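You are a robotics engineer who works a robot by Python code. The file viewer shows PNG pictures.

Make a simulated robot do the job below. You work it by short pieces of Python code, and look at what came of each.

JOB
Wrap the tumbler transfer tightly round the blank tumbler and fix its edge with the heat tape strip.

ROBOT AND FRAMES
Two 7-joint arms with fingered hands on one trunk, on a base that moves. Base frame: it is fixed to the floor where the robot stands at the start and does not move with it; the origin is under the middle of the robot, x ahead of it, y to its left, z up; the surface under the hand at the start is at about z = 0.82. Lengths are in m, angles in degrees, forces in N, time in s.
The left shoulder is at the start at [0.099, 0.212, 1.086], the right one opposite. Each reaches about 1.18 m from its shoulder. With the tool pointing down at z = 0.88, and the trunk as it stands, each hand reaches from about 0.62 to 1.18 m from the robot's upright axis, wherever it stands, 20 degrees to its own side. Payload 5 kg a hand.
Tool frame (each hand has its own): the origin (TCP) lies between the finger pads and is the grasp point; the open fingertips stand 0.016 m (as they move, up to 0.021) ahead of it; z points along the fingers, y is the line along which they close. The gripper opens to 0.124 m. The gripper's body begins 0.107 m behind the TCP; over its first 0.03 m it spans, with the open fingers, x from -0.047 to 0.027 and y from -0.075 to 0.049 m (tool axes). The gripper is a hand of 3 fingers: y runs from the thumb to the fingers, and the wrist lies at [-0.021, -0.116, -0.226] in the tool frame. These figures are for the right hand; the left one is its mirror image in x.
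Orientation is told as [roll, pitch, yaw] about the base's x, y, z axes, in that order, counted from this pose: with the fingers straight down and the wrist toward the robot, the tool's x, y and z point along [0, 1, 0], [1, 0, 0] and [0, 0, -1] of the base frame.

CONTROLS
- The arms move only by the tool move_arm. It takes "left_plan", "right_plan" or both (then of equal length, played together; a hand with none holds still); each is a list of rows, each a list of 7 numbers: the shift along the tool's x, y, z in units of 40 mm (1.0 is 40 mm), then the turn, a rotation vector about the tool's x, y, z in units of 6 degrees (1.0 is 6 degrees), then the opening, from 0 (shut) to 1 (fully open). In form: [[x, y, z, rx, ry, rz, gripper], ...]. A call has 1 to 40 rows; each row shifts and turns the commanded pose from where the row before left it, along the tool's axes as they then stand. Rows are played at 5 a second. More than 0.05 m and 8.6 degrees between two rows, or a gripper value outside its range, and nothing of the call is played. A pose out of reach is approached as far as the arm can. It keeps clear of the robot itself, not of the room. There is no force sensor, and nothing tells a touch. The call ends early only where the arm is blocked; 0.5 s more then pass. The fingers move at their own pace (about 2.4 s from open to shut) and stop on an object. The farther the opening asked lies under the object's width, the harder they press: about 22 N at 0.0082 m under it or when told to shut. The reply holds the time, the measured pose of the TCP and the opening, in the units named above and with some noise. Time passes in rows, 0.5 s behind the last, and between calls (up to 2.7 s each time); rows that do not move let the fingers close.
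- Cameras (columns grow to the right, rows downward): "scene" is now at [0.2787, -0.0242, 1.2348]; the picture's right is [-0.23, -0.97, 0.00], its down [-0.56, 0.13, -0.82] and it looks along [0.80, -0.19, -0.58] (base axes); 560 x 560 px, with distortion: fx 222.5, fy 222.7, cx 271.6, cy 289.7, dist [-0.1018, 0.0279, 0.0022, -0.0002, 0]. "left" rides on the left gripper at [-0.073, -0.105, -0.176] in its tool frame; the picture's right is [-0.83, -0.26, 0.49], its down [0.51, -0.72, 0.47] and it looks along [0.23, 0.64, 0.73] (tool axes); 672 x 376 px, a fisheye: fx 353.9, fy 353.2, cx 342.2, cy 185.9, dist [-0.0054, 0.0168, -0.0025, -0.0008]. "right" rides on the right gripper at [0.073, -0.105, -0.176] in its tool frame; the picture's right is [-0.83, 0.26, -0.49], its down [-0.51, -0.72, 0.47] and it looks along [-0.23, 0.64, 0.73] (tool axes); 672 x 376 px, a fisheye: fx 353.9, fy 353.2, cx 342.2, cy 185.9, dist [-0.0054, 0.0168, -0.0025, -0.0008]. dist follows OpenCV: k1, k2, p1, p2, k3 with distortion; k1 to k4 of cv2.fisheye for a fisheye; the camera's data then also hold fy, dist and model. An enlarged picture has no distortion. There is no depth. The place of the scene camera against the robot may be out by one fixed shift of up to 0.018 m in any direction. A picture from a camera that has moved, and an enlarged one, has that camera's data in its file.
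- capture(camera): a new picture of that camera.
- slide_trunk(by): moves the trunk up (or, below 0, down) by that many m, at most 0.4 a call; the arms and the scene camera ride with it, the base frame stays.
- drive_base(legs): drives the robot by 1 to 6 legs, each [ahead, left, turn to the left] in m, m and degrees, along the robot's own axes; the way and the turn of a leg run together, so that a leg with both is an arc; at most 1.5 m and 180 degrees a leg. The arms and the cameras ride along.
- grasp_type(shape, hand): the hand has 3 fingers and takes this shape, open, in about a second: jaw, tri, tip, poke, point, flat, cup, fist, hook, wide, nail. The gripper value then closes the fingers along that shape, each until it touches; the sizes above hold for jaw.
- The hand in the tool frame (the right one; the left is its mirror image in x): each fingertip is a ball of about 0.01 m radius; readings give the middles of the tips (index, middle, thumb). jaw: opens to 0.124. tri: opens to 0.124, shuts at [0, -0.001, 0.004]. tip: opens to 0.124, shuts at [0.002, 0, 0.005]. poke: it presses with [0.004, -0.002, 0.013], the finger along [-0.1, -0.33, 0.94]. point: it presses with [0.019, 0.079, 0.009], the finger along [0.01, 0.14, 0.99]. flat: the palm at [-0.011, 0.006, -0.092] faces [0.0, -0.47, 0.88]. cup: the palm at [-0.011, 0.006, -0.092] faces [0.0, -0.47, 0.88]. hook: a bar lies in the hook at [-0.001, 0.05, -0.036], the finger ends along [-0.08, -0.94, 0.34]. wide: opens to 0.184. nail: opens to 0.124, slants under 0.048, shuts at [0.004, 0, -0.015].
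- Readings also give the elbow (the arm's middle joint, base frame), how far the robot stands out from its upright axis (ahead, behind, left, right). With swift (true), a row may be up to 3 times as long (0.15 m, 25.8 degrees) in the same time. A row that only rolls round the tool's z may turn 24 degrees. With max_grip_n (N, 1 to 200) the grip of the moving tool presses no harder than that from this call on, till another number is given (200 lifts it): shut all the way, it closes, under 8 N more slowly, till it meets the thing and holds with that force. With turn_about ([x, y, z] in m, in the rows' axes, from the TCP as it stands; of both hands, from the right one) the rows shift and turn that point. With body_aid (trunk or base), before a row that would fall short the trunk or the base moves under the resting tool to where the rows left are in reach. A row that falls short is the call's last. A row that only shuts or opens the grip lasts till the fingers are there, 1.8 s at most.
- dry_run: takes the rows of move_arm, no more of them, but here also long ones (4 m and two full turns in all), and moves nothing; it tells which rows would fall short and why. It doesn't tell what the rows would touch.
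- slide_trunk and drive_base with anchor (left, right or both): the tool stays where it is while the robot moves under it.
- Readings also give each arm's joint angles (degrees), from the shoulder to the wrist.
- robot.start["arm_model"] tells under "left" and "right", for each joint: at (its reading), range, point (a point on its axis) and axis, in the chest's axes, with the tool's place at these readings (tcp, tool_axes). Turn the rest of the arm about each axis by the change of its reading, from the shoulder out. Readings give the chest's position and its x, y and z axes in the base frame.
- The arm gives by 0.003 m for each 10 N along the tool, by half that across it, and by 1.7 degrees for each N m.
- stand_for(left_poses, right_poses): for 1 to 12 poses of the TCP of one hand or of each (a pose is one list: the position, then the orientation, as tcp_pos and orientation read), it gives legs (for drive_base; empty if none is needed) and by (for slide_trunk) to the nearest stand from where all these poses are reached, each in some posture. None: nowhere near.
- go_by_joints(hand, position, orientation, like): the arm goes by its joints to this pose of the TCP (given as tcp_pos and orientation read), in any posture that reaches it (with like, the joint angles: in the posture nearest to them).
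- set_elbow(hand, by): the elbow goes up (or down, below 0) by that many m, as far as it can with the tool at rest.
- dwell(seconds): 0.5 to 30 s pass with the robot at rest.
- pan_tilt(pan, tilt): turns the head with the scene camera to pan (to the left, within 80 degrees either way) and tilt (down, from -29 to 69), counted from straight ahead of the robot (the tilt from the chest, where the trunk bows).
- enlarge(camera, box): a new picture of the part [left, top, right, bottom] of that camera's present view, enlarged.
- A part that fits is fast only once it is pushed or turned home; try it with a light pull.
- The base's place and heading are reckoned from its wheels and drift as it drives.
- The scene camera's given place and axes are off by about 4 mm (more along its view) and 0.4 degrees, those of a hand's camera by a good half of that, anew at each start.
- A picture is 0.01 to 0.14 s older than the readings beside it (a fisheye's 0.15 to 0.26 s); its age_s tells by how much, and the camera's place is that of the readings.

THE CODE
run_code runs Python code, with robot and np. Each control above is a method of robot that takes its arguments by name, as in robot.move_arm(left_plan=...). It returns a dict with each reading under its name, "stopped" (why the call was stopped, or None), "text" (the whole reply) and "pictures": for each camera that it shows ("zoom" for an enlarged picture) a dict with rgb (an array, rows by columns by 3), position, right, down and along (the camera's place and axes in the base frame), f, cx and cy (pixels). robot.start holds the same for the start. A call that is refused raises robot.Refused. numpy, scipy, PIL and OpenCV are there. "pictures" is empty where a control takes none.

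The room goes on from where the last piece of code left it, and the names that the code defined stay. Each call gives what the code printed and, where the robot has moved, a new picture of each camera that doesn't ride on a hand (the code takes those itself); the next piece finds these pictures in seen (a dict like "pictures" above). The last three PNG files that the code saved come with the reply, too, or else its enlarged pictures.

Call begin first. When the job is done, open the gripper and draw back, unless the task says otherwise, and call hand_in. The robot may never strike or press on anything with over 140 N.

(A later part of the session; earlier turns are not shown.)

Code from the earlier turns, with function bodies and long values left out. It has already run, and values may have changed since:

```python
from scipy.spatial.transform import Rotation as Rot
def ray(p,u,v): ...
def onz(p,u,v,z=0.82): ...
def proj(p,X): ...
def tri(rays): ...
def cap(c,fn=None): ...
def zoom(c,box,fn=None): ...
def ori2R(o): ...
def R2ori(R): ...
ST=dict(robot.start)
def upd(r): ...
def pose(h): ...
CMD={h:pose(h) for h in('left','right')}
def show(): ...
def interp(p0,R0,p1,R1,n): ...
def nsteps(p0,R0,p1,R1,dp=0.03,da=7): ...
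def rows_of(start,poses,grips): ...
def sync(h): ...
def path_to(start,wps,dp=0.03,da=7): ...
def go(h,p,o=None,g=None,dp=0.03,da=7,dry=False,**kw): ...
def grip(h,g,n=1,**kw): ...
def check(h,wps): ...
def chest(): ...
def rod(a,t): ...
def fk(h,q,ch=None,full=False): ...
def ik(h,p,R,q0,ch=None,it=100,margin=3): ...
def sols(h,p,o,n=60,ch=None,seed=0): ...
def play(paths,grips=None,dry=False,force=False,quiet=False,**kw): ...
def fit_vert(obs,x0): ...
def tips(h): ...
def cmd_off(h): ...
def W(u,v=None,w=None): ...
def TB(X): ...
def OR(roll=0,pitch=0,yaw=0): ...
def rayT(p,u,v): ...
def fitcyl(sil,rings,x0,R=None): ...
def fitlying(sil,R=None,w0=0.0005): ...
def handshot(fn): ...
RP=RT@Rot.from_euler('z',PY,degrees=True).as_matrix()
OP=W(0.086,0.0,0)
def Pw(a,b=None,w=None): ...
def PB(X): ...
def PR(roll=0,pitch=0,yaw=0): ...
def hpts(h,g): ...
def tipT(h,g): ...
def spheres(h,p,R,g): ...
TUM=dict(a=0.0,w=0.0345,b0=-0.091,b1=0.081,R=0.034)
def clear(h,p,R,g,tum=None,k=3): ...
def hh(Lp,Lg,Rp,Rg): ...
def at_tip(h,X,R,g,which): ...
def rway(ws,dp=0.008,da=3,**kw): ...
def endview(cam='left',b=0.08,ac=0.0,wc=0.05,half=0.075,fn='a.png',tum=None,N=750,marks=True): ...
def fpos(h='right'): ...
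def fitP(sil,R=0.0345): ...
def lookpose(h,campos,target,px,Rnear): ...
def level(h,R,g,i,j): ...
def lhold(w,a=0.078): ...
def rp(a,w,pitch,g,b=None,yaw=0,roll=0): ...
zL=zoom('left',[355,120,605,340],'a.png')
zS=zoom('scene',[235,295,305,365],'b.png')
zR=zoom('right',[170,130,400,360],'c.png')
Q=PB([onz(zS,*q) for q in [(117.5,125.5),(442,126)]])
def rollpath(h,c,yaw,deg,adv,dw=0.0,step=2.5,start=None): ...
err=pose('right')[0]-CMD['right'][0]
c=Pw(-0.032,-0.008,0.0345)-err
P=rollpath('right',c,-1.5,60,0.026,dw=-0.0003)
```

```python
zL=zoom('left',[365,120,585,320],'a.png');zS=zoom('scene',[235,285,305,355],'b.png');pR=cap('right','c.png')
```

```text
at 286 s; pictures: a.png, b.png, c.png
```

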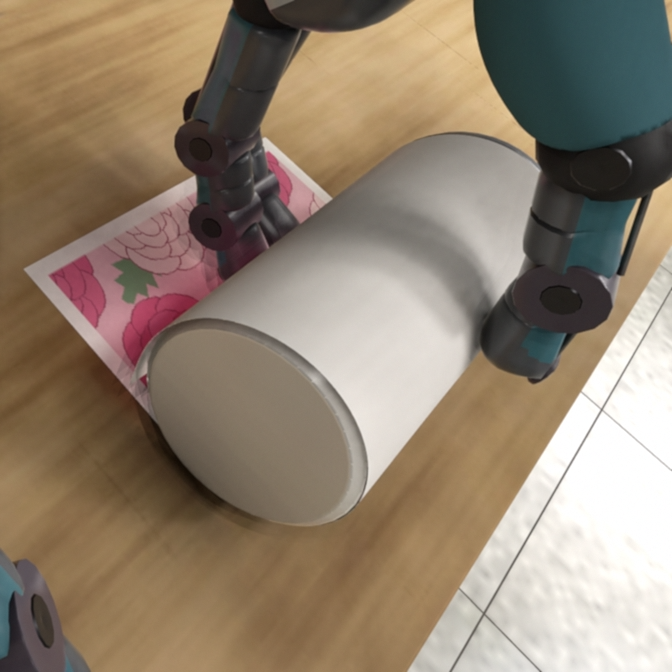

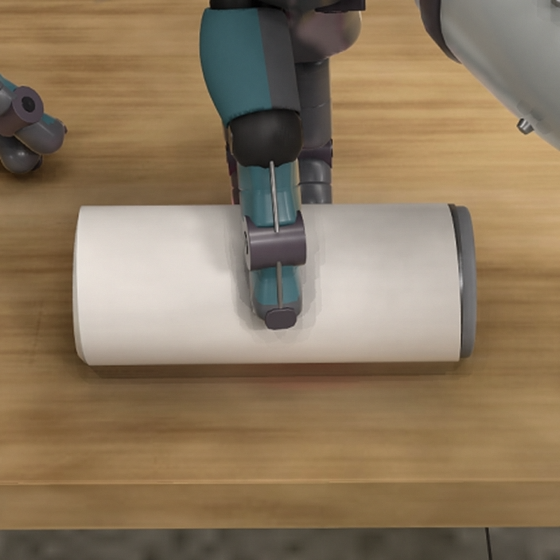

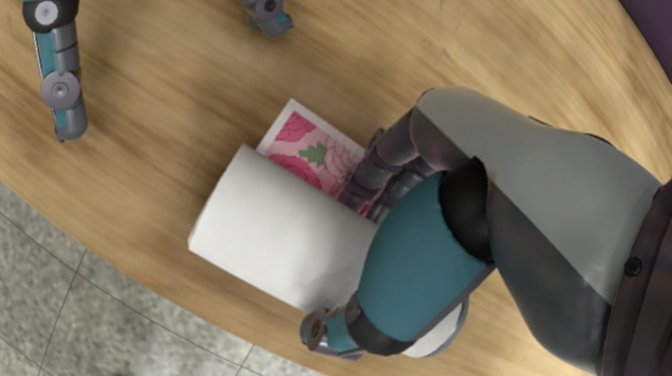

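```python
print('L',fitP([(zL,366,495),(zL,480,352),(zL,175,320),(zL,400,150)]))
print('S',fitP([(zS,85,206),(zS,445,204),(zS,92,365),(zS,455,361)]))
Q=PB([onz(zL,*q) for q in [(24,269),(265,138),(148,413),(332,197)]]);print(Q,np.degrees(np.arctan2(Q[1,0]-Q[0,0],Q[0,1]-Q[1,1])))
TUM['a']=-0.005
def gpose(h,a,b,pitch,lean,yaw=0,w=0.0345,dz=0.0):
    # tips' line through the axis; lean outward about the closing line
    s=-1 if h=='left' else 1
    R=RP@Rot.from_euler('z',yaw,degrees=True).as_matrix()@ori2R([s*lean,pitch,0])
    T=tipT(h,0.56);mid=((T[0]+T[1])/2+T[2])/2
    return Pw(a,b,w)-R@(mid+np.array([0,0,dz])),R
for b in(0.045,0.052):
  for lean in(0,10,20):
    for pitch in (-26,10,28):
        g=gpose('left',-0.004,b,pitch,lean,-2)
        print(b,lean,pitch,hh(g,0.56,pose('right'),0.55),hh(g,0.7,pose('right'),0.55),clear('left',*g,0.56,k=1)[1],clear('left',*g,0.66,k=1))
```

```text
L {'a': -0.0054, 'yaw': -2.81, 'res': array([-0.4, -1.1, -0.9, -0.6])}
S {'a': -0.0053, 'yaw': -2.14, 'res': array([ 0.1, -0.2,  0.1, -0.2])}
[[ 0.0815  0.0684  0.    ]
 [ 0.0694 -0.0864  0.    ]
 [ 0.0182  0.0735  0.    ]
 [ 0.0306 -0.0847  0.    ]] -4.496637659805576
0.045 0 -26 ('palm', 't0', 2) ('palm', 't0', 2) [('ttip', 5.8)] ([('ttip', 5.5)], [('ttip', 3.3)])
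0.045 0 10 ('wrist', 'cam', -14) ('wrist', 'cam', -14) [('itip', 16.0)] ([('ttip', 5.5)], [('itip', 15.0)])
0.045 0 28 ('wrist', 'cam', -56) ('wrist', 'cam', -56) [('itip', 3.1)] ([('ttip', 5.6)], [('itip', 0.2)])
0.045 10 -26 ('i0', 't0', 18) ('i0', 't0', 18) [('ttip', 6.1)] ([('ttip', 5.5)], [('ttip', 3.6)])
0.045 10 10 ('wrist', 'cam', -12) ('wrist', 'cam', -12) [('mtip', 14.0)] ([('ttip', 5.5)], [('mtip', 12.8)])
0.045 10 28 ('cam', 'wrist', -58) ('cam', 'wrist', -58) [('mtip', 1.2)] ([('ttip', 5.6)], [('mtip', -1.9)])
0.045 20 -26 ('i1', 'palm', 22) ('itip', 'i0', 19) [('ttip', 6.4)] ([('ttip', 5.5)], [('ttip', 3.8)])
0.045 20 10 ('wrist', 'cam', 5) ('wrist', 'cam', 5) [('mtip', 11.7)] ([('ttip', 5.5)], [('mtip', 10.6)])
0.045 20 28 ('cam', 'wrist', -35) ('cam', 'wrist', -35) [('mtip', -0.8)] ([('ttip', 5.6)], [('mtip', -3.9)])
0.052 0 -26 ('palm', 't0', 9) ('palm', 't0', 9) [('ttip', 5.8)] ([('ttip', 5.5)], [('ttip', 3.3)])
0.052 0 10 ('wrist', 'cam', -15) ('wrist', 'cam', -15) [('itip', 16.0)] ([('ttip', 5.5)], [('itip', 15.0)])
0.052 0 28 ('wrist', 'cam', -57) ('wrist', 'cam', -57) [('itip', 3.1)] ([('ttip', 5.6)], [('itip', 0.2)])
0.052 10 -26 ('i1', 'palm', 24) ('i1', 'palm', 23) [('ttip', 6.1)] ([('ttip', 5.5)], [('ttip', 3.6)])
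0.052 10 10 ('wrist', 'cam', -10) ('wrist', 'cam', -10) [('mtip', 14.0)] ([('ttip', 5.5)], [('mtip', 12.8)])
0.052 10 28 ('cam', 'wrist', -54) ('cam', 'wrist', -54) [('mtip', 1.2)] ([('ttip', 5.6)], [('mtip', -1.9)])
0.052 20 -26 ('i1', 'palm', 27) ('itip', 'i0', 25) [('ttip', 6.4)] ([('ttip', 5.5)], [('ttip', 3.8)])
0.052 20 10 ('wrist', 'cam', 10) ('wrist', 'cam', 10) [('mtip', 11.7)] ([('ttip', 5.5)], [('mtip', 10.6)])
0.052 20 28 ('stalk', 'cam', -36) ('stalk', 'cam', -36) [('mtip', -0.8)] ([('ttip', 5.6)], [('mtip', -3.9)])
at 286 s; pictures: none, as the robot has not moved
```

```python
gL2=gpose('left',-0.0035,0.05,-26,15,0.0,w=0.035)
def back(g,d,db=0.0): return (g[0]-g[1][:,2]*d+RP@np.array([0,db,0]),g[1])
wpl=[(Pw(-0.01,0.16,0.10),PR(-28,-15,-12)),back(gL2,0.075,0.02),back(gL2,0.03)]
P=path_to(CMD['left'],wpl,dp=0.015,da=4)
G=list(np.linspace(1,0.7,len(P)))
print([hh(x,g,pose('right'),0.55)[2] for x,g in zip(P,G)]);print([clear('left',*x,g,k=1)[0][0][1] for x,g in zip(P,G)]);print([clear('left',*x,g,k=1)[1][0][1] for x,g in zip(P,G)])
grip('left',0.70,n=1,quiet=True)
play({'left':P});upd(robot.dwell(seconds=0.5))
print(PB(tips('left')),PB(tips('right')))
zS=zoom('scene',[215,265,315,365],'b.png');pR=cap('right','c.png');pL=cap('left','a.png')
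```

```text
[90, 91, 92, 94, 94, 96, 93, 87, 82, 68, 56, 44, 34, 27, 23, 27, 33, 32, 27]
[72.8, 68.7, 65.7, 64.0, 63.7, 64.7, 67.0, 70.5, 75.0, 68.1, 61.9, 56.7, 52.9, 50.1, 48.9, 39.4, 29.9, 22.2, 15.6]
[8.8, 19.7, 30.5, 41.4, 52.3, 57.3, 61.9, 66.7, 71.5, 70.7, 69.8, 69.0, 68.2, 67.5, 66.8, 57.3, 48.0, 38.6, 29.3]
  left at [ 0.625  -0.2731  0.8869] [-15.2 -25.9  -6.9] err mm [-2.5 -2.2  1.9] deg [-0.2  0.1  0. ] gap 0.086 elbow [0.286, 0.2476, 1.0191] q [81.6, 43.6, -71.0, 113.0, 5.8, -59.4, 84.6]
[[ 0.0281  0.0453  0.0878]
 [ 0.031   0.0683  0.0817]
 [-0.0676  0.0523  0.0403]] [[ 0.0309  0.0034  0.0147]
 [ 0.03   -0.0212  0.0157]
 [-0.0442 -0.0015  0.0608]]
at 293 s; pictures: scene, b.png, c.png, a.png
```

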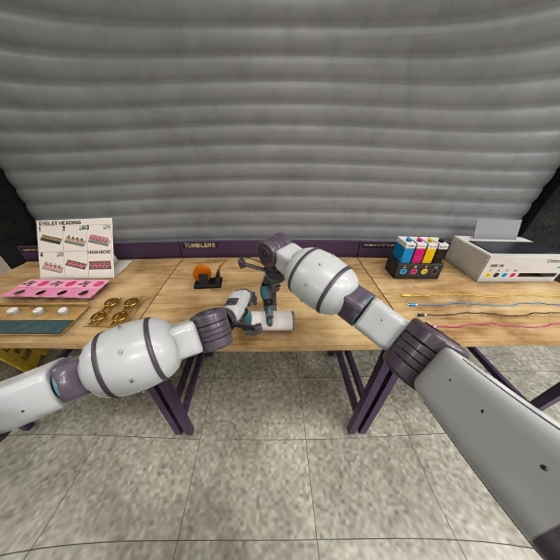

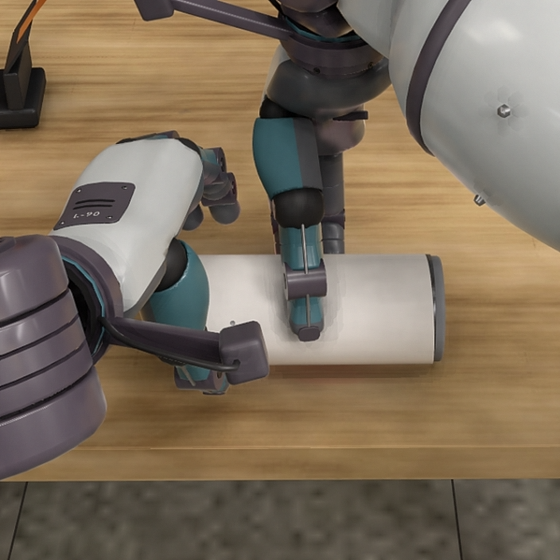

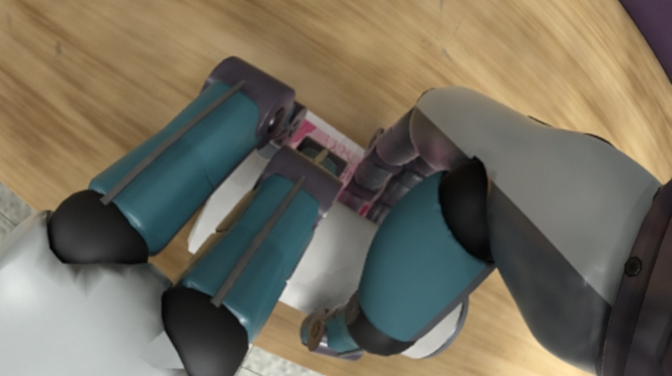

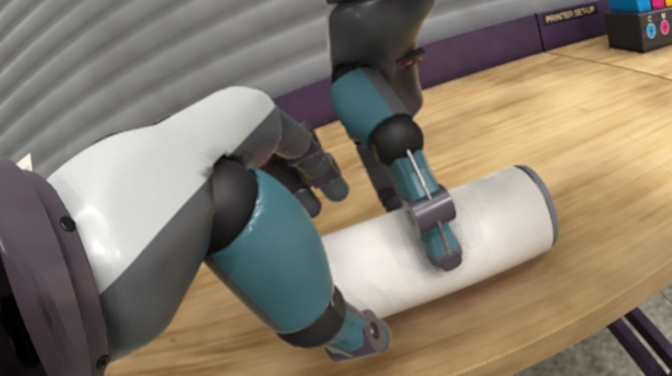

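```python
def trim(h,target,it=2,tol=0.0008,gain=0.8):
    for i in range(it):
        upd(robot.dwell(seconds=0.5));e=np.array(target)-pose(h)[0]
        if np.linalg.norm(e)<tol: break
        go(h,CMD[h][0]+gain*e,None,quiet=True)
    print(' trim',h,np.round((pose(h)[0]-target)*1000,1))
grip('left',0.66,n=1,quiet=True)
go('left',*gL2,dp=0.006);trim('left',gL2[0])
print(PB(tips('left')),PB(tips('right')))
```

```text
left at [ 0.6381 -0.2815  0.8605] [-15.2 -25.9  -6.9] err mm [-1.  -1.3  1.5] deg [-0.2  0.1  0. ] gap 0.0816 elbow [0.2906, 0.2372, 1.0064] q [80.8, 41.6, -71.8, 109.2, 3.6, -57.2, 85.5]
 trim left [0.7 0.1 1.4]
[[ 0.0413  0.041   0.06  ]
 [ 0.0449  0.0619  0.0542]
 [-0.0494  0.0479  0.0148]] [[ 0.031   0.0035  0.0147]
 [ 0.0301 -0.0211  0.0157]
 [-0.0441 -0.0014  0.0608]]
at 297 s; pictures: scene
```

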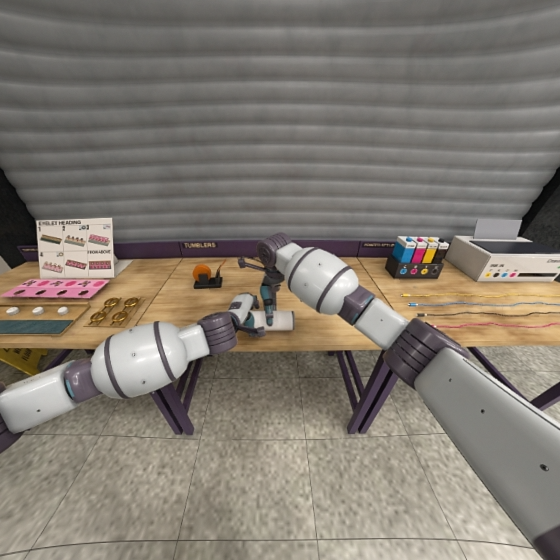

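```python
go('right',CMD['right'][0]+[0,0,-0.002],None);upd(robot.dwell(seconds=0.5));print(PB(tips('right')))
grip('left',0.60,n=1,quiet=True)
grip('left',0.0,n=3,max_grip_n=8);upd(robot.dwell(seconds=0.5))
print(PB(tips('left')),ST['left_fingertips'],PB(tips('right')),ST['right_finger_gap'])
zS=zoom('scene',[215,275,315,375],'b.png');pL=cap('left','a.png')
```

```text
right at [ 0.6371 -0.3327  0.859 ] [-1.2 30.7 -9.5] err mm [1.7 1.  3.6] deg [-0.2 -0.3  0.1] gap 0.0652 elbow [0.2751, -0.5752, 1.0414] q [92.3, 13.9, -58.7, 69.2, 52.2, -97.8, 42.9]
[[ 0.0318  0.0036  0.0139]
 [ 0.0308 -0.021   0.0149]
 [-0.0433 -0.0013  0.06  ]]
  left at [ 0.6397 -0.28    0.8605] [-15.2 -25.9  -6.9] err mm [-0.  -2.4  2.1] deg [-0.2  0.1  0. ] gap 0.0647 elbow [0.2898, 0.2347, 1.0067] q [80.8, 41.8, -71.7, 109.1, 3.7, -56.9, 85.4]
[[ 0.0321  0.04    0.055 ]
 [ 0.0356  0.0623  0.0494]
 [-0.0452  0.0483  0.0173]] [[-0.0082, 0.0393, 0.0053], [0.015, 0.0401, 0.0058], [0.0, -0.0467, 0.003]] [[ 0.0299  0.002   0.0126]
 [ 0.0301 -0.0225  0.0127]
 [-0.0451 -0.0023  0.0572]] 0.0647
at 302 s; pictures: scene, b.png, a.png
```

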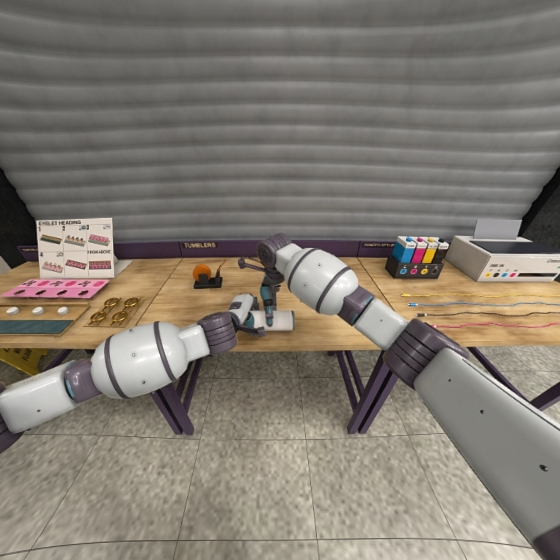

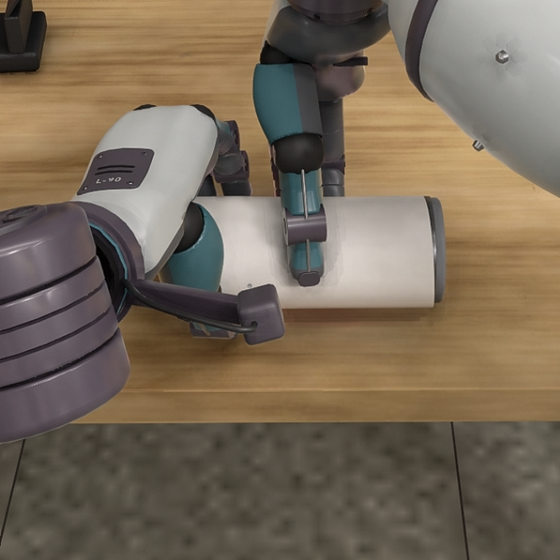

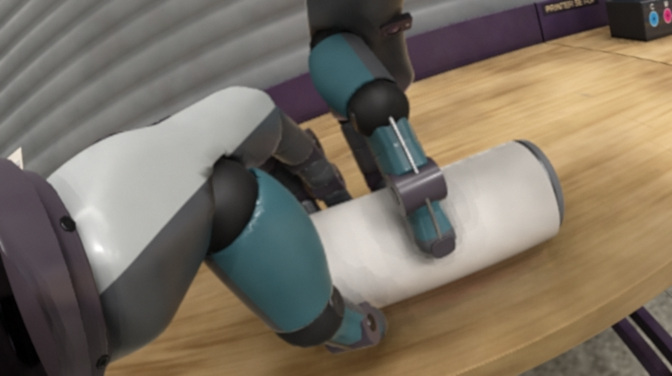

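```python
p,R=CMD['right']
play({'right':[(p-R[:,1]*0.002,R),(p-R[:,1]*0.004,R),(p-R[:,1]*0.004,R)]},{'right':0.595});upd(robot.dwell(seconds=0.5))
print(PB(tips('right')),ST['right_fingertips'],PB(tips('left')))
pR=cap('right','c.png');pL=cap('left','a.png')
```

```text
right at [ 0.6326 -0.3336  0.8586] [-1.1 30.7 -9.5] err mm [ 0.6 -0.4  1.1] deg [-0.1 -0.3  0.1] gap 0.0734 elbow [0.2729, -0.5813, 1.0389] q [92.0, 14.3, -58.6, 70.3, 52.2, -98.2, 43.4]
[[ 0.032   0.002   0.0114]
 [ 0.0326 -0.0226  0.0111]
 [-0.0491 -0.0025  0.0591]] [[0.0084, 0.0456, 0.0046], [-0.0162, 0.0472, 0.0045], [0.0004, -0.0482, 0.0048]] [[ 0.0321  0.04    0.0553]
 [ 0.0356  0.0623  0.0497]
 [-0.0452  0.0483  0.0176]]
at 303 s; pictures: scene, c.png, a.png
```

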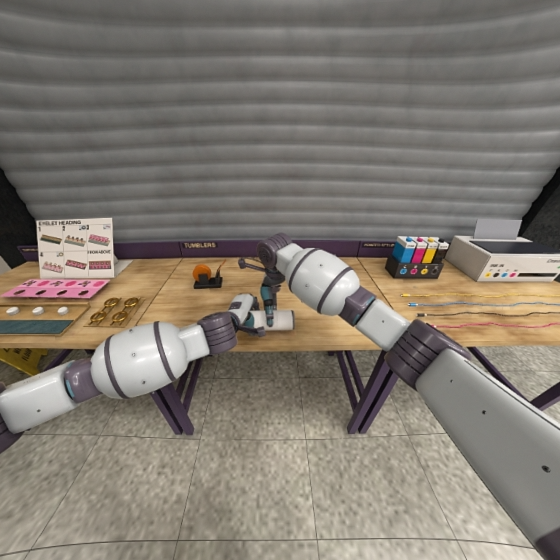

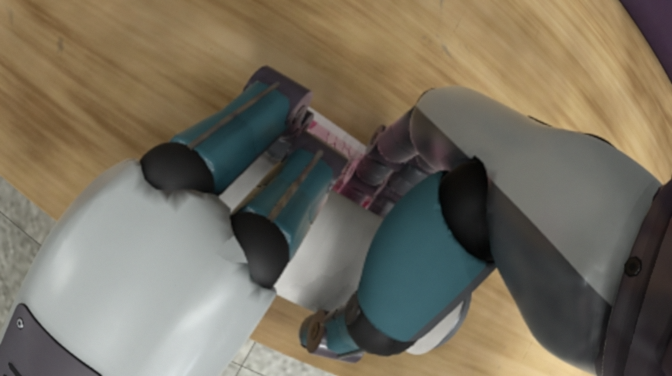

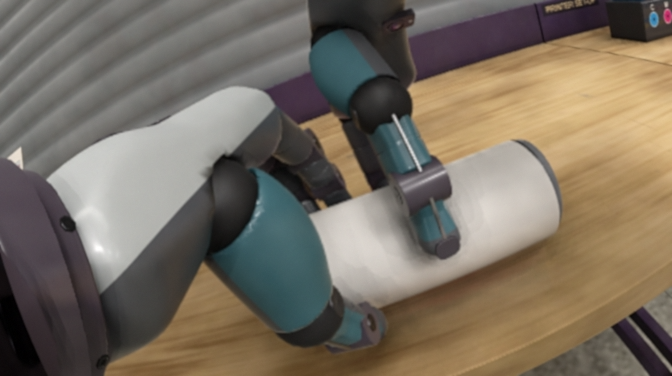

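```python
gG=gpose('right',-0.009,-0.046,20,25,-2.5,w=0.0345);gG=(gG[0]-gG[1][:,1]*0.0015,gG[1])
T=np.array(ST['right_fingertips']);print(PB(gG[0]+T@gG[1].T))
errL=pose('left')[0]-CMD['left'][0];errR=pose('right')[0]-CMD['right'][0];print(errL,errR)
PL=rollpath('left',Pw(-0.0045,0.05,0.0345)-errL,-2.0,54,0.0,dw=0.0)
TL=np.array(ST['left_fingertips']);print(PB(PL[-1][0]+errL+TL@PL[-1][1].T),[hh(x,0.55,gG,0.6) for x in PL[::4]+PL[-1:]])
P=path_to(CMD['right'],[(gG[0]-errR,gG[1])],dp=0.003,da=2)
print([PB(p+errR+T@R.T)[:2,2].min().round(4) for p,R in P])
```

```text
[[ 0.0342 -0.0382  0.023 ]
 [ 0.0313 -0.0604  0.0127]
 [-0.0553 -0.0415  0.0517]]
[ 0.0002 -0.0026  0.0023] [ 0.0007 -0.0004  0.0012]
[[ 0.0337  0.0398  0.0168]
 [ 0.0316  0.0623  0.0113]
 [-0.0421  0.0483  0.0575]] [('itip', 'itip', 67), ('itip', 'itip', 64), ('cam', 'cam', 57), ('cam', 'cam', 29), ('cam', 'cam', 13), ('cam', 'cam', 17), ('cam', 'cam', 21)]
[np.float64(0.0109), np.float64(0.0109), np.float64(0.011), np.float64(0.0111), np.float64(0.0112), np.float64(0.0113), np.float64(0.0115), np.float64(0.0116), np.float64(0.0117), np.float64(0.0119), np.float64(0.012), np.float64(0.0122), np.float64(0.0124), np.float64(0.0126), np.float64(0.0127)]
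at 303 s; pictures: none, as the robot has not moved
```

```python
P0=rollpath('right',Pw(-0.008,-0.008,0.0345)-errR,-2.5,-6,0.0)
P=P0+path_to(P0[-1],[(gG[0]-errR,gG[1])],dp=0.003,da=2)
play({'right':P});upd(robot.dwell(seconds=0.5));print(PB(tips('right')),PB(tips('left')))
zoom('right',[170,100,430,376],'a.png')
errL=pose('left')[0]-CMD['left'][0]
PL=rollpath('left',Pw(-0.0045,0.05,0.0345)-errL,-2.0,52,0.0,dw=0.0,step=2)
play({'left':PL[:13]});upd(robot.dwell(seconds=0.5));print(PB(tips('right')),PB(tips('left')))
zR=zoom('right',[170,100,430,376],'b.png');pL=cap('left','c.png')
```

```text
right at [ 0.6243 -0.3733  0.857 ] [24.9 20.1 -9.4] err mm [ 0.9  0.3 -0.9] deg [-0.1  0.1  0.1] gap 0.0748 elbow [0.1822, -0.6669, 0.9689] q [78.7, 26.7, -46.0, 86.5, 55.6, -80.1, 51.9]
[[ 0.0351 -0.0367  0.0209]
 [ 0.0311 -0.0596  0.0106]
 [-0.0554 -0.0408  0.0497]] [[ 0.0322  0.0401  0.0551]
 [ 0.0358  0.0623  0.0495]
 [-0.0452  0.0484  0.0176]]
  left at [ 0.642  -0.2814  0.8592] [-14.4  -0.1  -7. ] err mm [-0.4 -3.4  1.5] deg [-0.3 -0.1  0.2] gap 0.0641 elbow [0.3333, 0.206, 1.0577] q [90.7, 38.5, -72.1, 99.8, 41.4, -64.9, 70.6]
[[ 0.0352 -0.0367  0.021 ]
 [ 0.0312 -0.0596  0.0107]
 [-0.0553 -0.0408  0.0498]] [[ 0.0369  0.0391  0.0363]
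 [ 0.0377  0.0614  0.03  ]
 [-0.0491  0.0477  0.0356]]
at 311 s; pictures: scene, a.png, b.png, c.png
```

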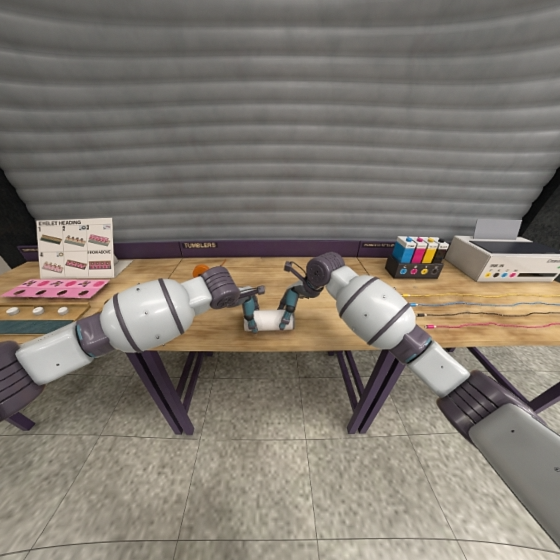

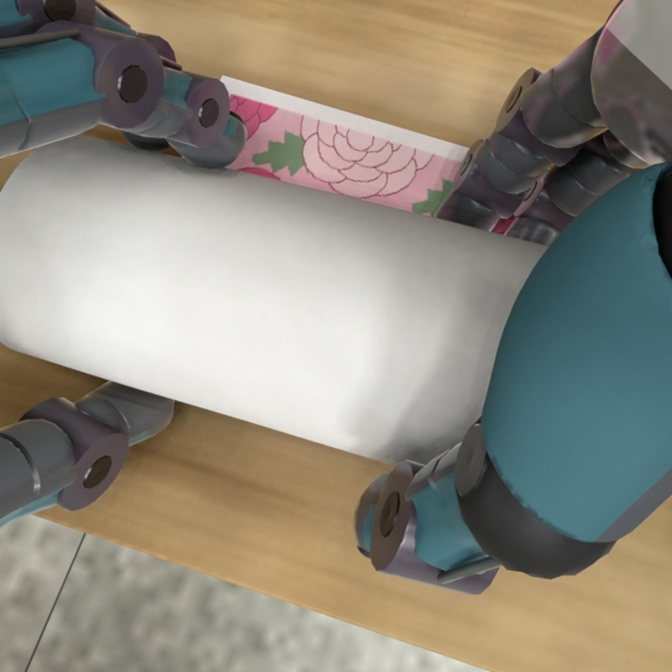

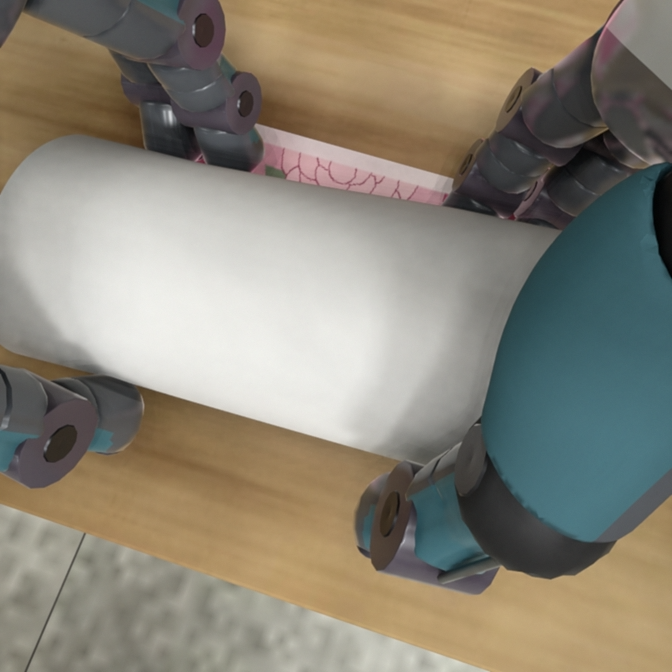

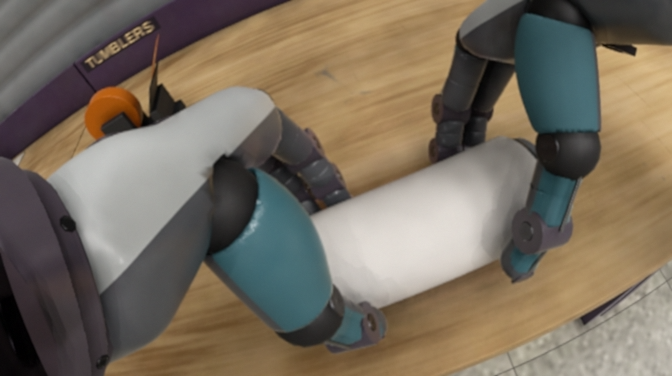

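```python
go('right',CMD['right'][0]+[0,0,0.003],None);upd(robot.dwell(seconds=0.5));print(PB(tips('right')))
def yawof(Q): return round(float(np.degrees(np.arctan2(Q[1,0]-Q[0,0],Q[0,1]-Q[1,1]))),2)
Q=PB([onz(zR,256,124),onz(zR,452,178)]);print(Q,yawof(Q));print(fitP([(zR,15,352),(zR,400,458)]),fitP([(zR,100,137),(zR,555,229)]))
Q=PB([onz(zR,222,76),onz(zR,468,149)]);print('before',Q,yawof(Q));print(fitP([(zR,15,349),(zR,390,463)]),fitP([(zR,100,139),(zR,545,245)]))
zS=zoom('scene',[235,285,305,355],'b.png')
```

```text
right at [ 0.6243 -0.376   0.8598] [24.9 20.1 -9.4] err mm [ 0.9 -2.4 -1.1] deg [-0.1  0.1  0.1] gap 0.0752 elbow [0.1811, -0.6713, 0.9726] q [78.9, 26.8, -45.8, 86.6, 55.8, -80.4, 51.9]
[[ 0.0356 -0.0393  0.0234]
 [ 0.0316 -0.0622  0.0132]
 [-0.0549 -0.0434  0.0524]]
[[ 0.0627  0.0507  0.    ]
 [ 0.059  -0.0285  0.    ]] -2.71
{'a': -0.0066, 'yaw': -0.62, 'res': array([-0., -0.])} {'a': -0.0025, 'yaw': 1.73, 'res': array([-0., -0.])}
before [[ 0.0796  0.0708  0.    ]
 [ 0.0721 -0.0316  0.    ]] -4.2
{'a': -0.0077, 'yaw': -1.99, 'res': array([-0., -0.])} {'a': -0.0058, 'yaw': -0.25, 'res': array([-0., -0.])}
at 312 s; pictures: scene, b.png
```

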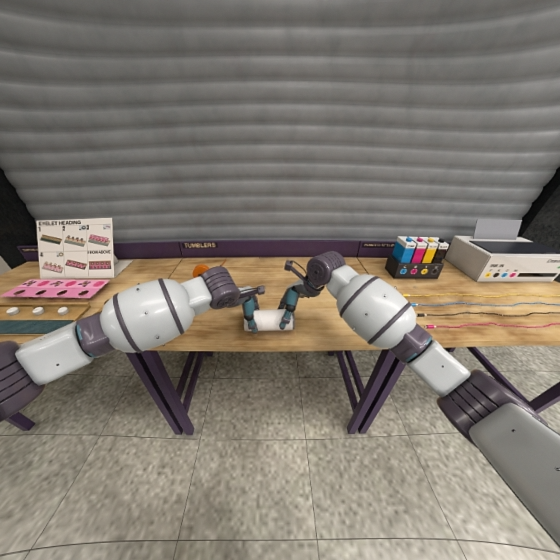

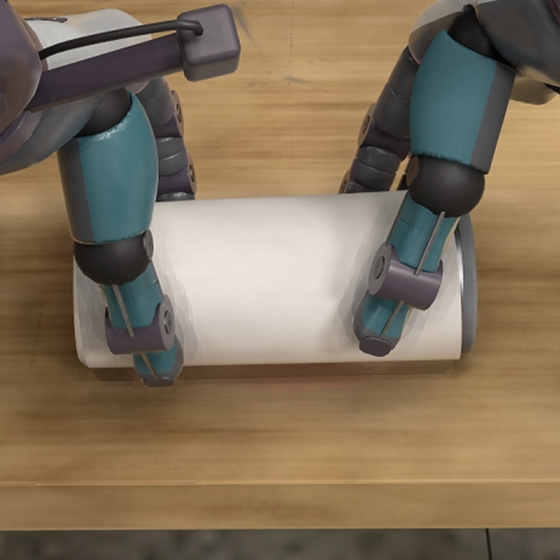

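```python
errR=pose('right')[0]-CMD['right'][0];print(errR)
g1=gpose('right',-0.0055,-0.051,7,21,-0.5,dz=0.009);g2=gpose('right',-0.0055,-0.051,7,21,-0.5,dz=0.0)
print(PB(g1[0]+tipT('right',0.6)@g1[1].T),PB(g2[0]+tipT('right',0.55)@g2[1].T),hh(pose('left'),0.55,g2,0.55))
go('right',g1[0]-errR,g1[1],dp=0.002,da=2);trim('right',g1[0],it=1)
print(PB(tips('right')));zoom('scene',[235,285,305,355],'a.png')
grip('right',0.0,n=4,max_grip_n=2.5);upd(robot.dwell(seconds=1));print(PB(tips('right')),ST['right_fingertips'],ST['right_finger_gap'])
zS=zoom('scene',[235,285,305,355],'b.png');zR=zoom('right',[170,100,430,376],'c.png')
```

```text
[ 0.0009 -0.0023 -0.0012]
[[ 0.042  -0.0449  0.04  ]
 [ 0.0412 -0.0675  0.0318]
 [-0.0506 -0.0522  0.05  ]] [[ 0.0379 -0.0417  0.0319]
 [ 0.0369 -0.0643  0.0238]
 [-0.0484 -0.049   0.0411]] ('cam', 'cam', 9)
  right at [ 0.629  -0.3805  0.8671] [20.7  7.  -7. ] err mm [ 1.8 -0.3 -1.3] deg [-0.3  0.   0.5] gap 0.0747 elbow [0.1623, -0.6869, 0.9657] q [76.9, 29.6, -47.1, 93.8, 46.8, -73.5, 49.9]
 trim right [0.9 0.3 0.3]
[[ 0.0426 -0.0431  0.0405]
 [ 0.0426 -0.0671  0.0318]
 [-0.0514 -0.0511  0.0491]]
  right at [ 0.6289 -0.3818  0.8676] [20.9  7.  -7.2] err mm [ 2.5  0.1 -0.9] deg [-0.1  0.   0.3] gap 0.0639 elbow [0.1619, -0.6918, 0.9658] q [77.4, 30.2, -47.7, 94.0, 47.4, -73.2, 50.4]
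[[ 0.0353 -0.0432  0.0421]
 [ 0.0349 -0.0673  0.0325]
 [-0.0479 -0.0508  0.0491]] [[0.0091, 0.0387, 0.0044], [-0.0169, 0.0396, 0.0047], [0.0005, -0.0447, 0.0046]] 0.0639
at 318 s; pictures: scene, a.png, b.png, c.png
```

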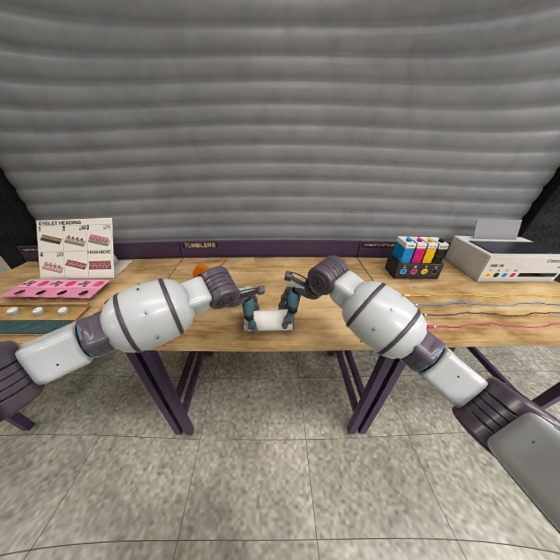

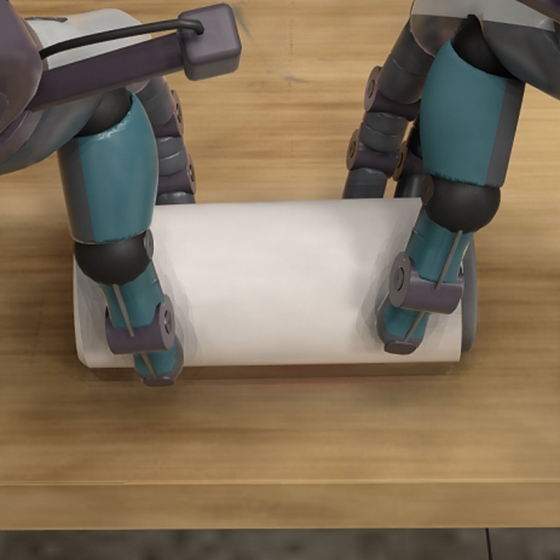

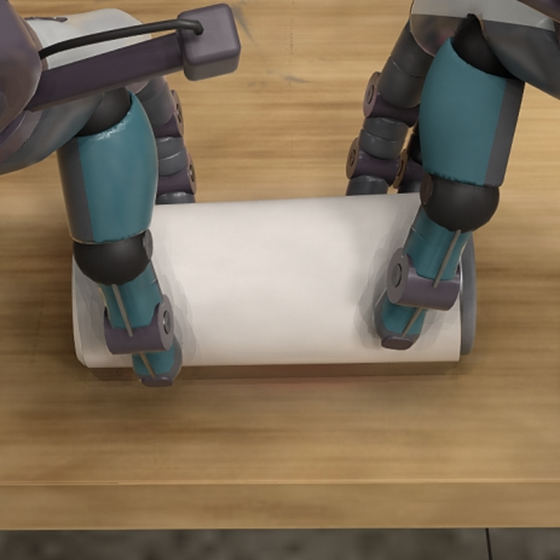

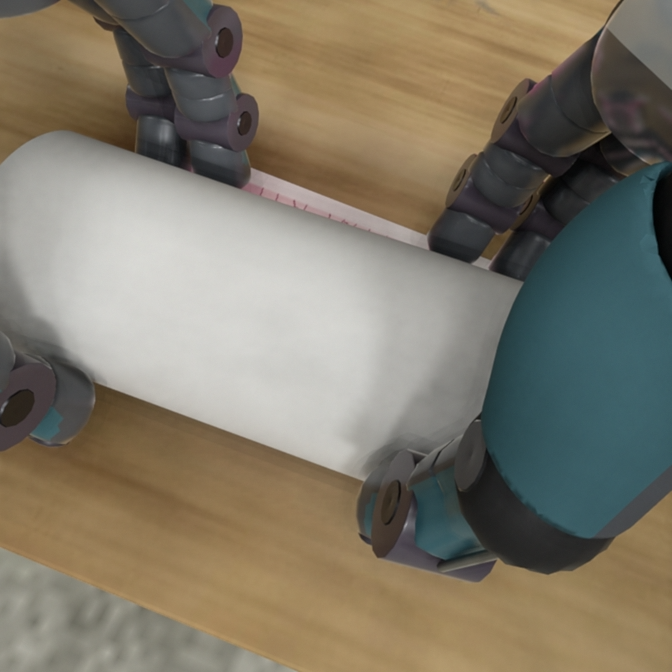

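```python
p,R=CMD['right']
go('right',p+R[:,2]*0.010,R,dp=0.001);upd(robot.dwell(seconds=0.5));print(PB(tips('right')),ST['right_fingertips'],PB(tips('left')))
zS=zoom('scene',[235,285,305,355],'b.png');zR=zoom('right',[170,100,430,376],'c.png');zL=zoom('left',[300,100,580,376],'a.png')
```

```text
right at [ 0.627  -0.38    0.8648] [20.9  6.9 -7.3] err mm [ 1.2 -1.8  5.6] deg [-0.1 -0.1  0.2] gap 0.0649 elbow [0.1573, -0.6908, 0.9652] q [77.0, 30.1, -47.7, 94.0, 46.9, -73.0, 50.5]
[[ 0.0332 -0.0416  0.0391]
 [ 0.0328 -0.0658  0.0295]
 [-0.0512 -0.05    0.0464]] [[0.0091, 0.0387, 0.0044], [-0.0169, 0.0396, 0.0047], [-0.0002, -0.0459, 0.0039]] [[ 0.0361  0.0389  0.0354]
 [ 0.0369  0.0612  0.0292]
 [-0.0518  0.048   0.0336]]
at 321 s; pictures: scene, b.png, c.png, a.png
```

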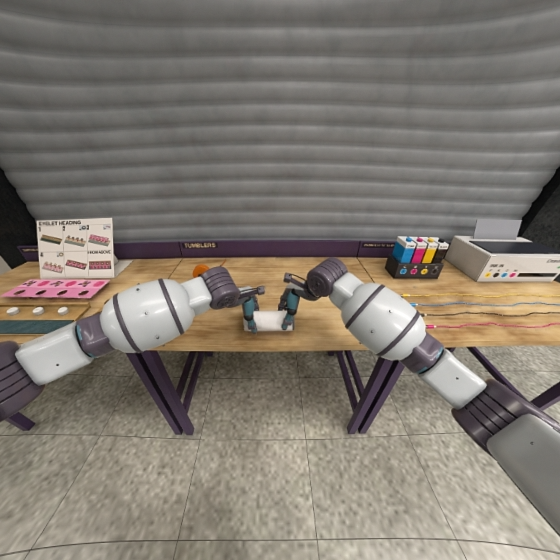

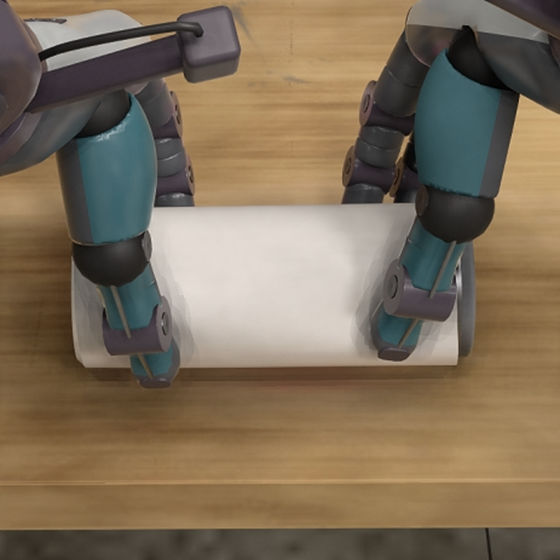

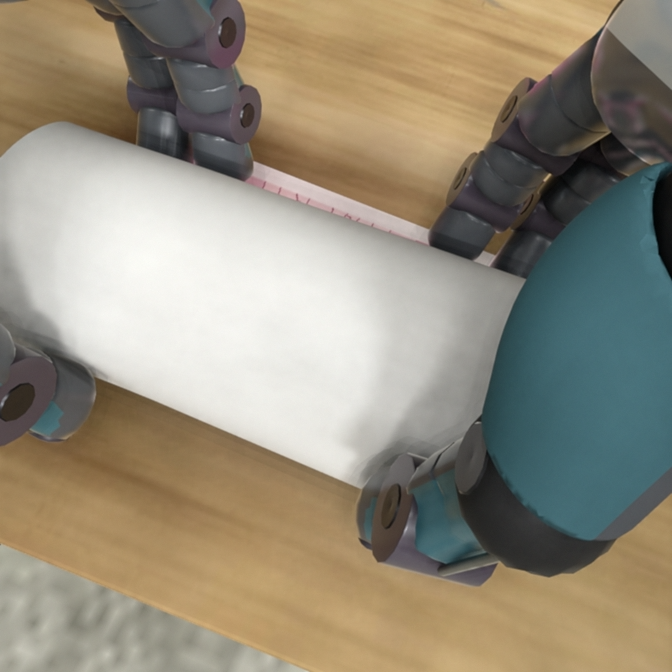

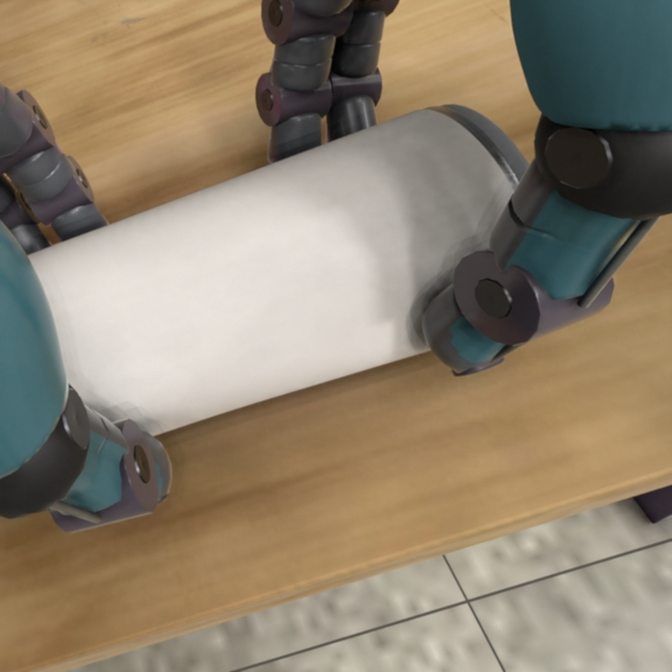

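```python
p,R=CMD['right']
go('right',p-R[:,2]*0.005,R,dp=0.002)
grip('right',0.0,n=2,max_grip_n=7);upd(robot.dwell(seconds=0.5))
errL=pose('left')[0]-CMD['left'][0];errR=pose('right')[0]-CMD['right'][0];print(errL,errR,PB(tips('right')),PB(tips('left')))
c=Pw(-0.0075,0,0.0345)
PL=rollpath('left',c-errL,-1.0,22,0.004,dw=0.0,step=1.5);PRr=rollpath('right',c-errR,-1.0,22,0.004,dw=0.0,step=1.5)
print(PB(PL[-1][0]+errL+np.array(ST['left_fingertips'])@PL[-1][1].T),PB(PRr[-1][0]+errR+np.array(ST['right_fingertips'])@PRr[-1][1].T))
play({'left':PL,'right':PRr});upd(robot.dwell(seconds=0.5));print(PB(tips('right')),PB(tips('left')))
zS=zoom('scene',[235,285,305,355],'b.png');zR=zoom('right',[170,100,430,376],'c.png');zL=zoom('left',[300,100,580,376],'a.png')
```

```text
right at [ 0.6271 -0.3799  0.8653] [20.7  7.1 -7.3] err mm [1.  0.1 1.4] deg [-0.3  0.1  0.2] gap 0.0649 elbow [0.1573, -0.6908, 0.9652] q [77.1, 30.0, -47.7, 94.1, 46.9, -73.3, 50.6]
  right at [ 0.6268 -0.3797  0.865 ] [20.7  7.  -7.3] err mm [0.7 0.3 1.1] deg [-0.3  0.   0.2] gap 0.0639 elbow [0.1573, -0.6908, 0.9652] q [77.0, 30.0, -47.7, 94.1, 46.9, -73.3, 50.6]
[-0.0009 -0.0034  0.0008] [0.0009 0.0004 0.0013] [[ 0.034  -0.0423  0.0384]
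 [ 0.034  -0.0644  0.0301]
 [-0.0515 -0.0496  0.0479]] [[ 0.0365  0.0389  0.0355]
 [ 0.0372  0.0623  0.0297]
 [-0.0514  0.048   0.0338]]
[[ 0.0376  0.0388  0.0191]
 [ 0.0363  0.0622  0.0137]
 [-0.0444  0.0481  0.0507]] [[ 0.0364 -0.0424  0.0223]
 [ 0.0331 -0.0645  0.0144]
 [-0.0394 -0.0496  0.0631]]
  left at [ 0.6473 -0.2811  0.858 ] [-13.8  22.1  -7.1] err mm [-0.2 -2.3  2. ] deg [0.  0.1 0. ] gap 0.0641 elbow [0.3657, 0.148, 1.076] q [95.5, 31.8, -70.7, 83.4, 65.5, -76.0, 57.5]
  right at [ 0.6346 -0.3808  0.8639] [21.4 28.7 -7.1] err mm [0.8 0.3 2. ] deg [ 0.1 -0.3  0.2] gap 0.0636 elbow [0.2171, -0.6438, 0.9991] q [84.4, 23.0, -47.5, 75.9, 60.8, -87.9, 45.8]
[[ 0.0364 -0.0411  0.0242]
 [ 0.033  -0.0644  0.0157]
 [-0.0397 -0.0499  0.0636]] [[ 0.0379  0.04    0.0203]
 [ 0.0366  0.0634  0.0149]
 [-0.0441  0.0495  0.0519]]
at 327 s; pictures: scene, b.png, c.png, a.png
```

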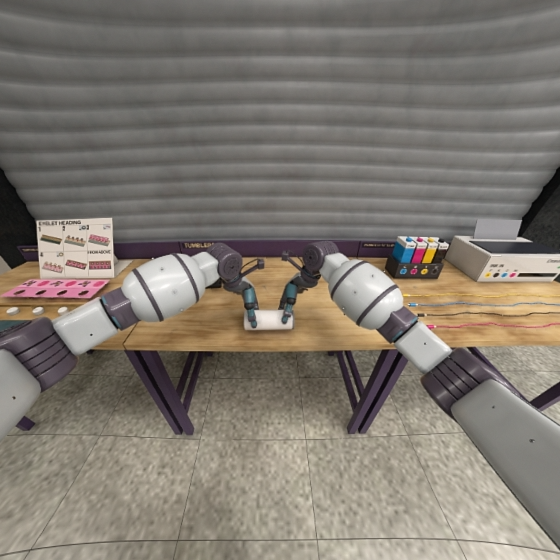

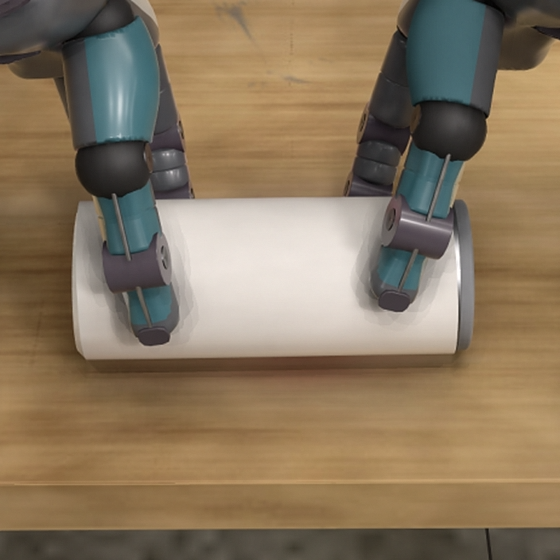

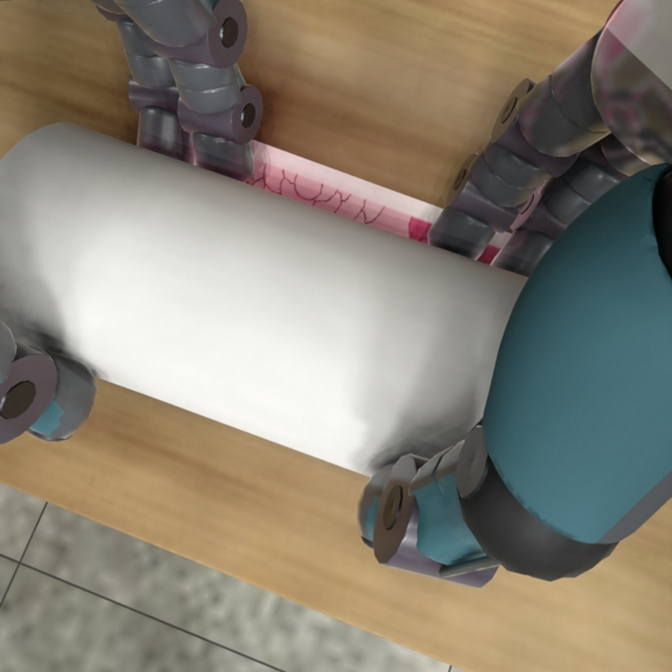

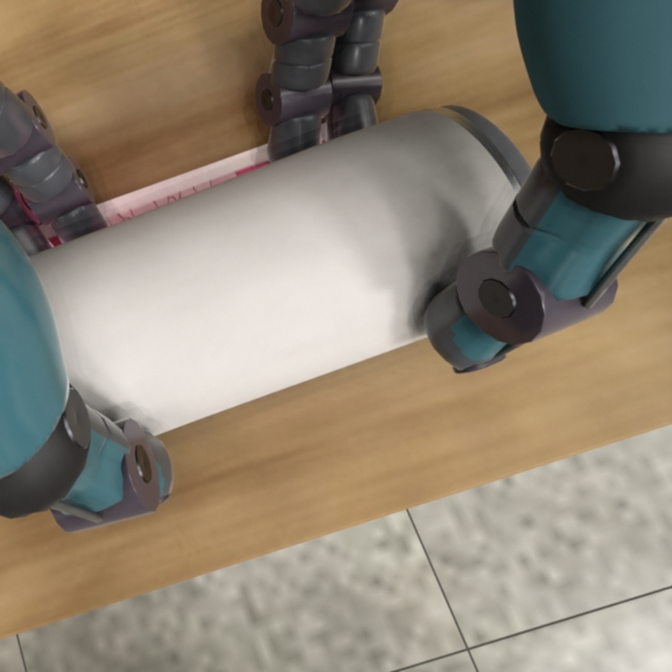

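```python
errL=pose('left')[0]-CMD['left'][0];errR=pose('right')[0]-CMD['right'][0]
c=Pw(-0.0035,0,0.0355)
PL=rollpath('left',c-errL,-1.0,4,0.001,dw=-0.0008,step=1.5);PRr=rollpath('right',c-errR,-1.0,4,0.001,dw=-0.0008,step=1.5)
play({'left':PL,'right':PRr});upd(robot.dwell(seconds=0.5));print(PB(tips('right')),PB(tips('left')))
def trace(h,wps,q=None,start=None,every=4):
    q=np.array(ST[h+'_joint angles'] if q is None else q);P=path_to(start or CMD[h],wps,0.03,7)
    for k,(p,R) in enumerate(P):
        q,e=ik(h,p,R,q)
        if k%every==0 or k==len(P)-1:
            pts=TB(fk(h,q,full=True)[2]);print('  ',np.round(q),round(e,4),'elbow',pts[3].round(2),'wrist',pts[5].round(2))
    return q
print('left holder');trace('left',[(Pw(0.0,0.05,0.2),PR(-15,0,0)),(Pw(0.0,0.03,0.2),PR(-15,45,45)),(Pw(0.0,0.03,0.15),PR(-15,95,90))])
print('right tape');trace('right',[(Pw(0.1,-0.05,0.25),PR(0,10,-30)),(W(0.37,0.19,0.13),OR(0,39,-86)),(W(0.2,0.0,0.25),OR(0,60,-86)),(Pw(0.04,-0.04,0.19),PR(0,85,-90))])
```

```text
left at [ 0.6481 -0.2808  0.8575] [-13.8  26.   -7.1] err mm [-0.6 -1.9  2.7] deg [-0.1  0.   0. ] gap 0.0642 elbow [0.3685, 0.1379, 1.0794] q [96.0, 30.3, -70.2, 79.8, 68.5, -78.2, 55.7]
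  right at [ 0.6358 -0.382   0.8619] [21.3 32.8 -7.5] err mm [ 0.5 -0.6  1.3] deg [ 0.  -0.2 -0.1] gap 0.0636 elbow [0.2292, -0.636, 1.0088] q [85.6, 21.5, -47.6, 72.1, 62.4, -90.4, 45.2]
[[ 0.0362 -0.0424  0.0195]
 [ 0.032  -0.0657  0.0113]
 [-0.0369 -0.0507  0.0642]] [[ 0.0374  0.0404  0.0177]
 [ 0.0359  0.0626  0.0129]
 [-0.0425  0.0498  0.0544]]
left holder
   [ 97.  32. -70.  85.  66. -77.  58.] 0.0 elbow [-0.26  0.43  0.27] wrist [0.05 0.13 0.3 ]
   [100.  38. -68. 100.  55. -75.  66.] 0.0 elbow [-0.28  0.47  0.3 ] wrist [-0.02  0.12  0.39]
   [102.  35. -65.  96.  61. -84.  80.] 0.0 elbow [-0.26  0.45  0.31] wrist [0.   0.12 0.43]
   [101.  31. -61.  87.  72. -94.  96.] 0.0 elbow [-0.25  0.42  0.3 ] wrist [0.05 0.12 0.44]
   [ 95.  32. -54.  84.  81. -92. 112.] 0.0 elbow [-0.26  0.43  0.27] wrist [0.07 0.17 0.4 ]
   [ 84.  35. -46.  89.  87. -78. 126.] 0.0 elbow [-0.31  0.46  0.2 ] wrist [0.04 0.22 0.33]
   [ 71.  37. -39.  94.  90. -61. 140.] 0.0 elbow [-0.37  0.47  0.14] wrist [-0.    0.25  0.25]
right tape
   [ 88.  21. -49.  73.  60. -92.  49.] 0.0 elbow [-0.26 -0.37  0.2 ] wrist [ 0.11 -0.14  0.31]
   [ 98.  18. -53.  73.  49. -98.  61.] 0.0 elbow [-0.22 -0.34  0.27] wrist [ 0.11 -0.08  0.42]
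   [ 107.   10.  -57.   61.   40. -102.   69.] 0.0 elbow [-0.19 -0.27  0.34] wrist [ 0.14 -0.01  0.48]
   [119. -15. -52.   5.  40. -86.  74.] 0.0143 elbow [-0.21 -0.07  0.44] wrist [0.22 0.05 0.44]
   [115. -17. -46.   5.  37. -86.  97.] 0.1063 elbow [-0.21 -0.05  0.41] wrist [0.21 0.08 0.39]
   [115. -16. -36.   5.  37. -87. 106.] 0.102 elbow [-0.21 -0.07  0.41] wrist [0.22 0.05 0.39]
   [117. -11. -28.   5.  41. -91. 100.] 0.0165 elbow [-0.2  -0.11  0.44] wrist [ 0.24 -0.03  0.43]
   [ 119.   -4.  -28.    5.   51. -100.   94.] 0.0499 elbow [-0.19 -0.17  0.45] wrist [ 0.25 -0.13  0.47]
   [ 110.    4.  -34.    5.   83. -103.   82.] 0.1047 elbow [-0.19 -0.23  0.37] wrist [ 0.25 -0.26  0.31]
at 329 s; pictures: scene
```

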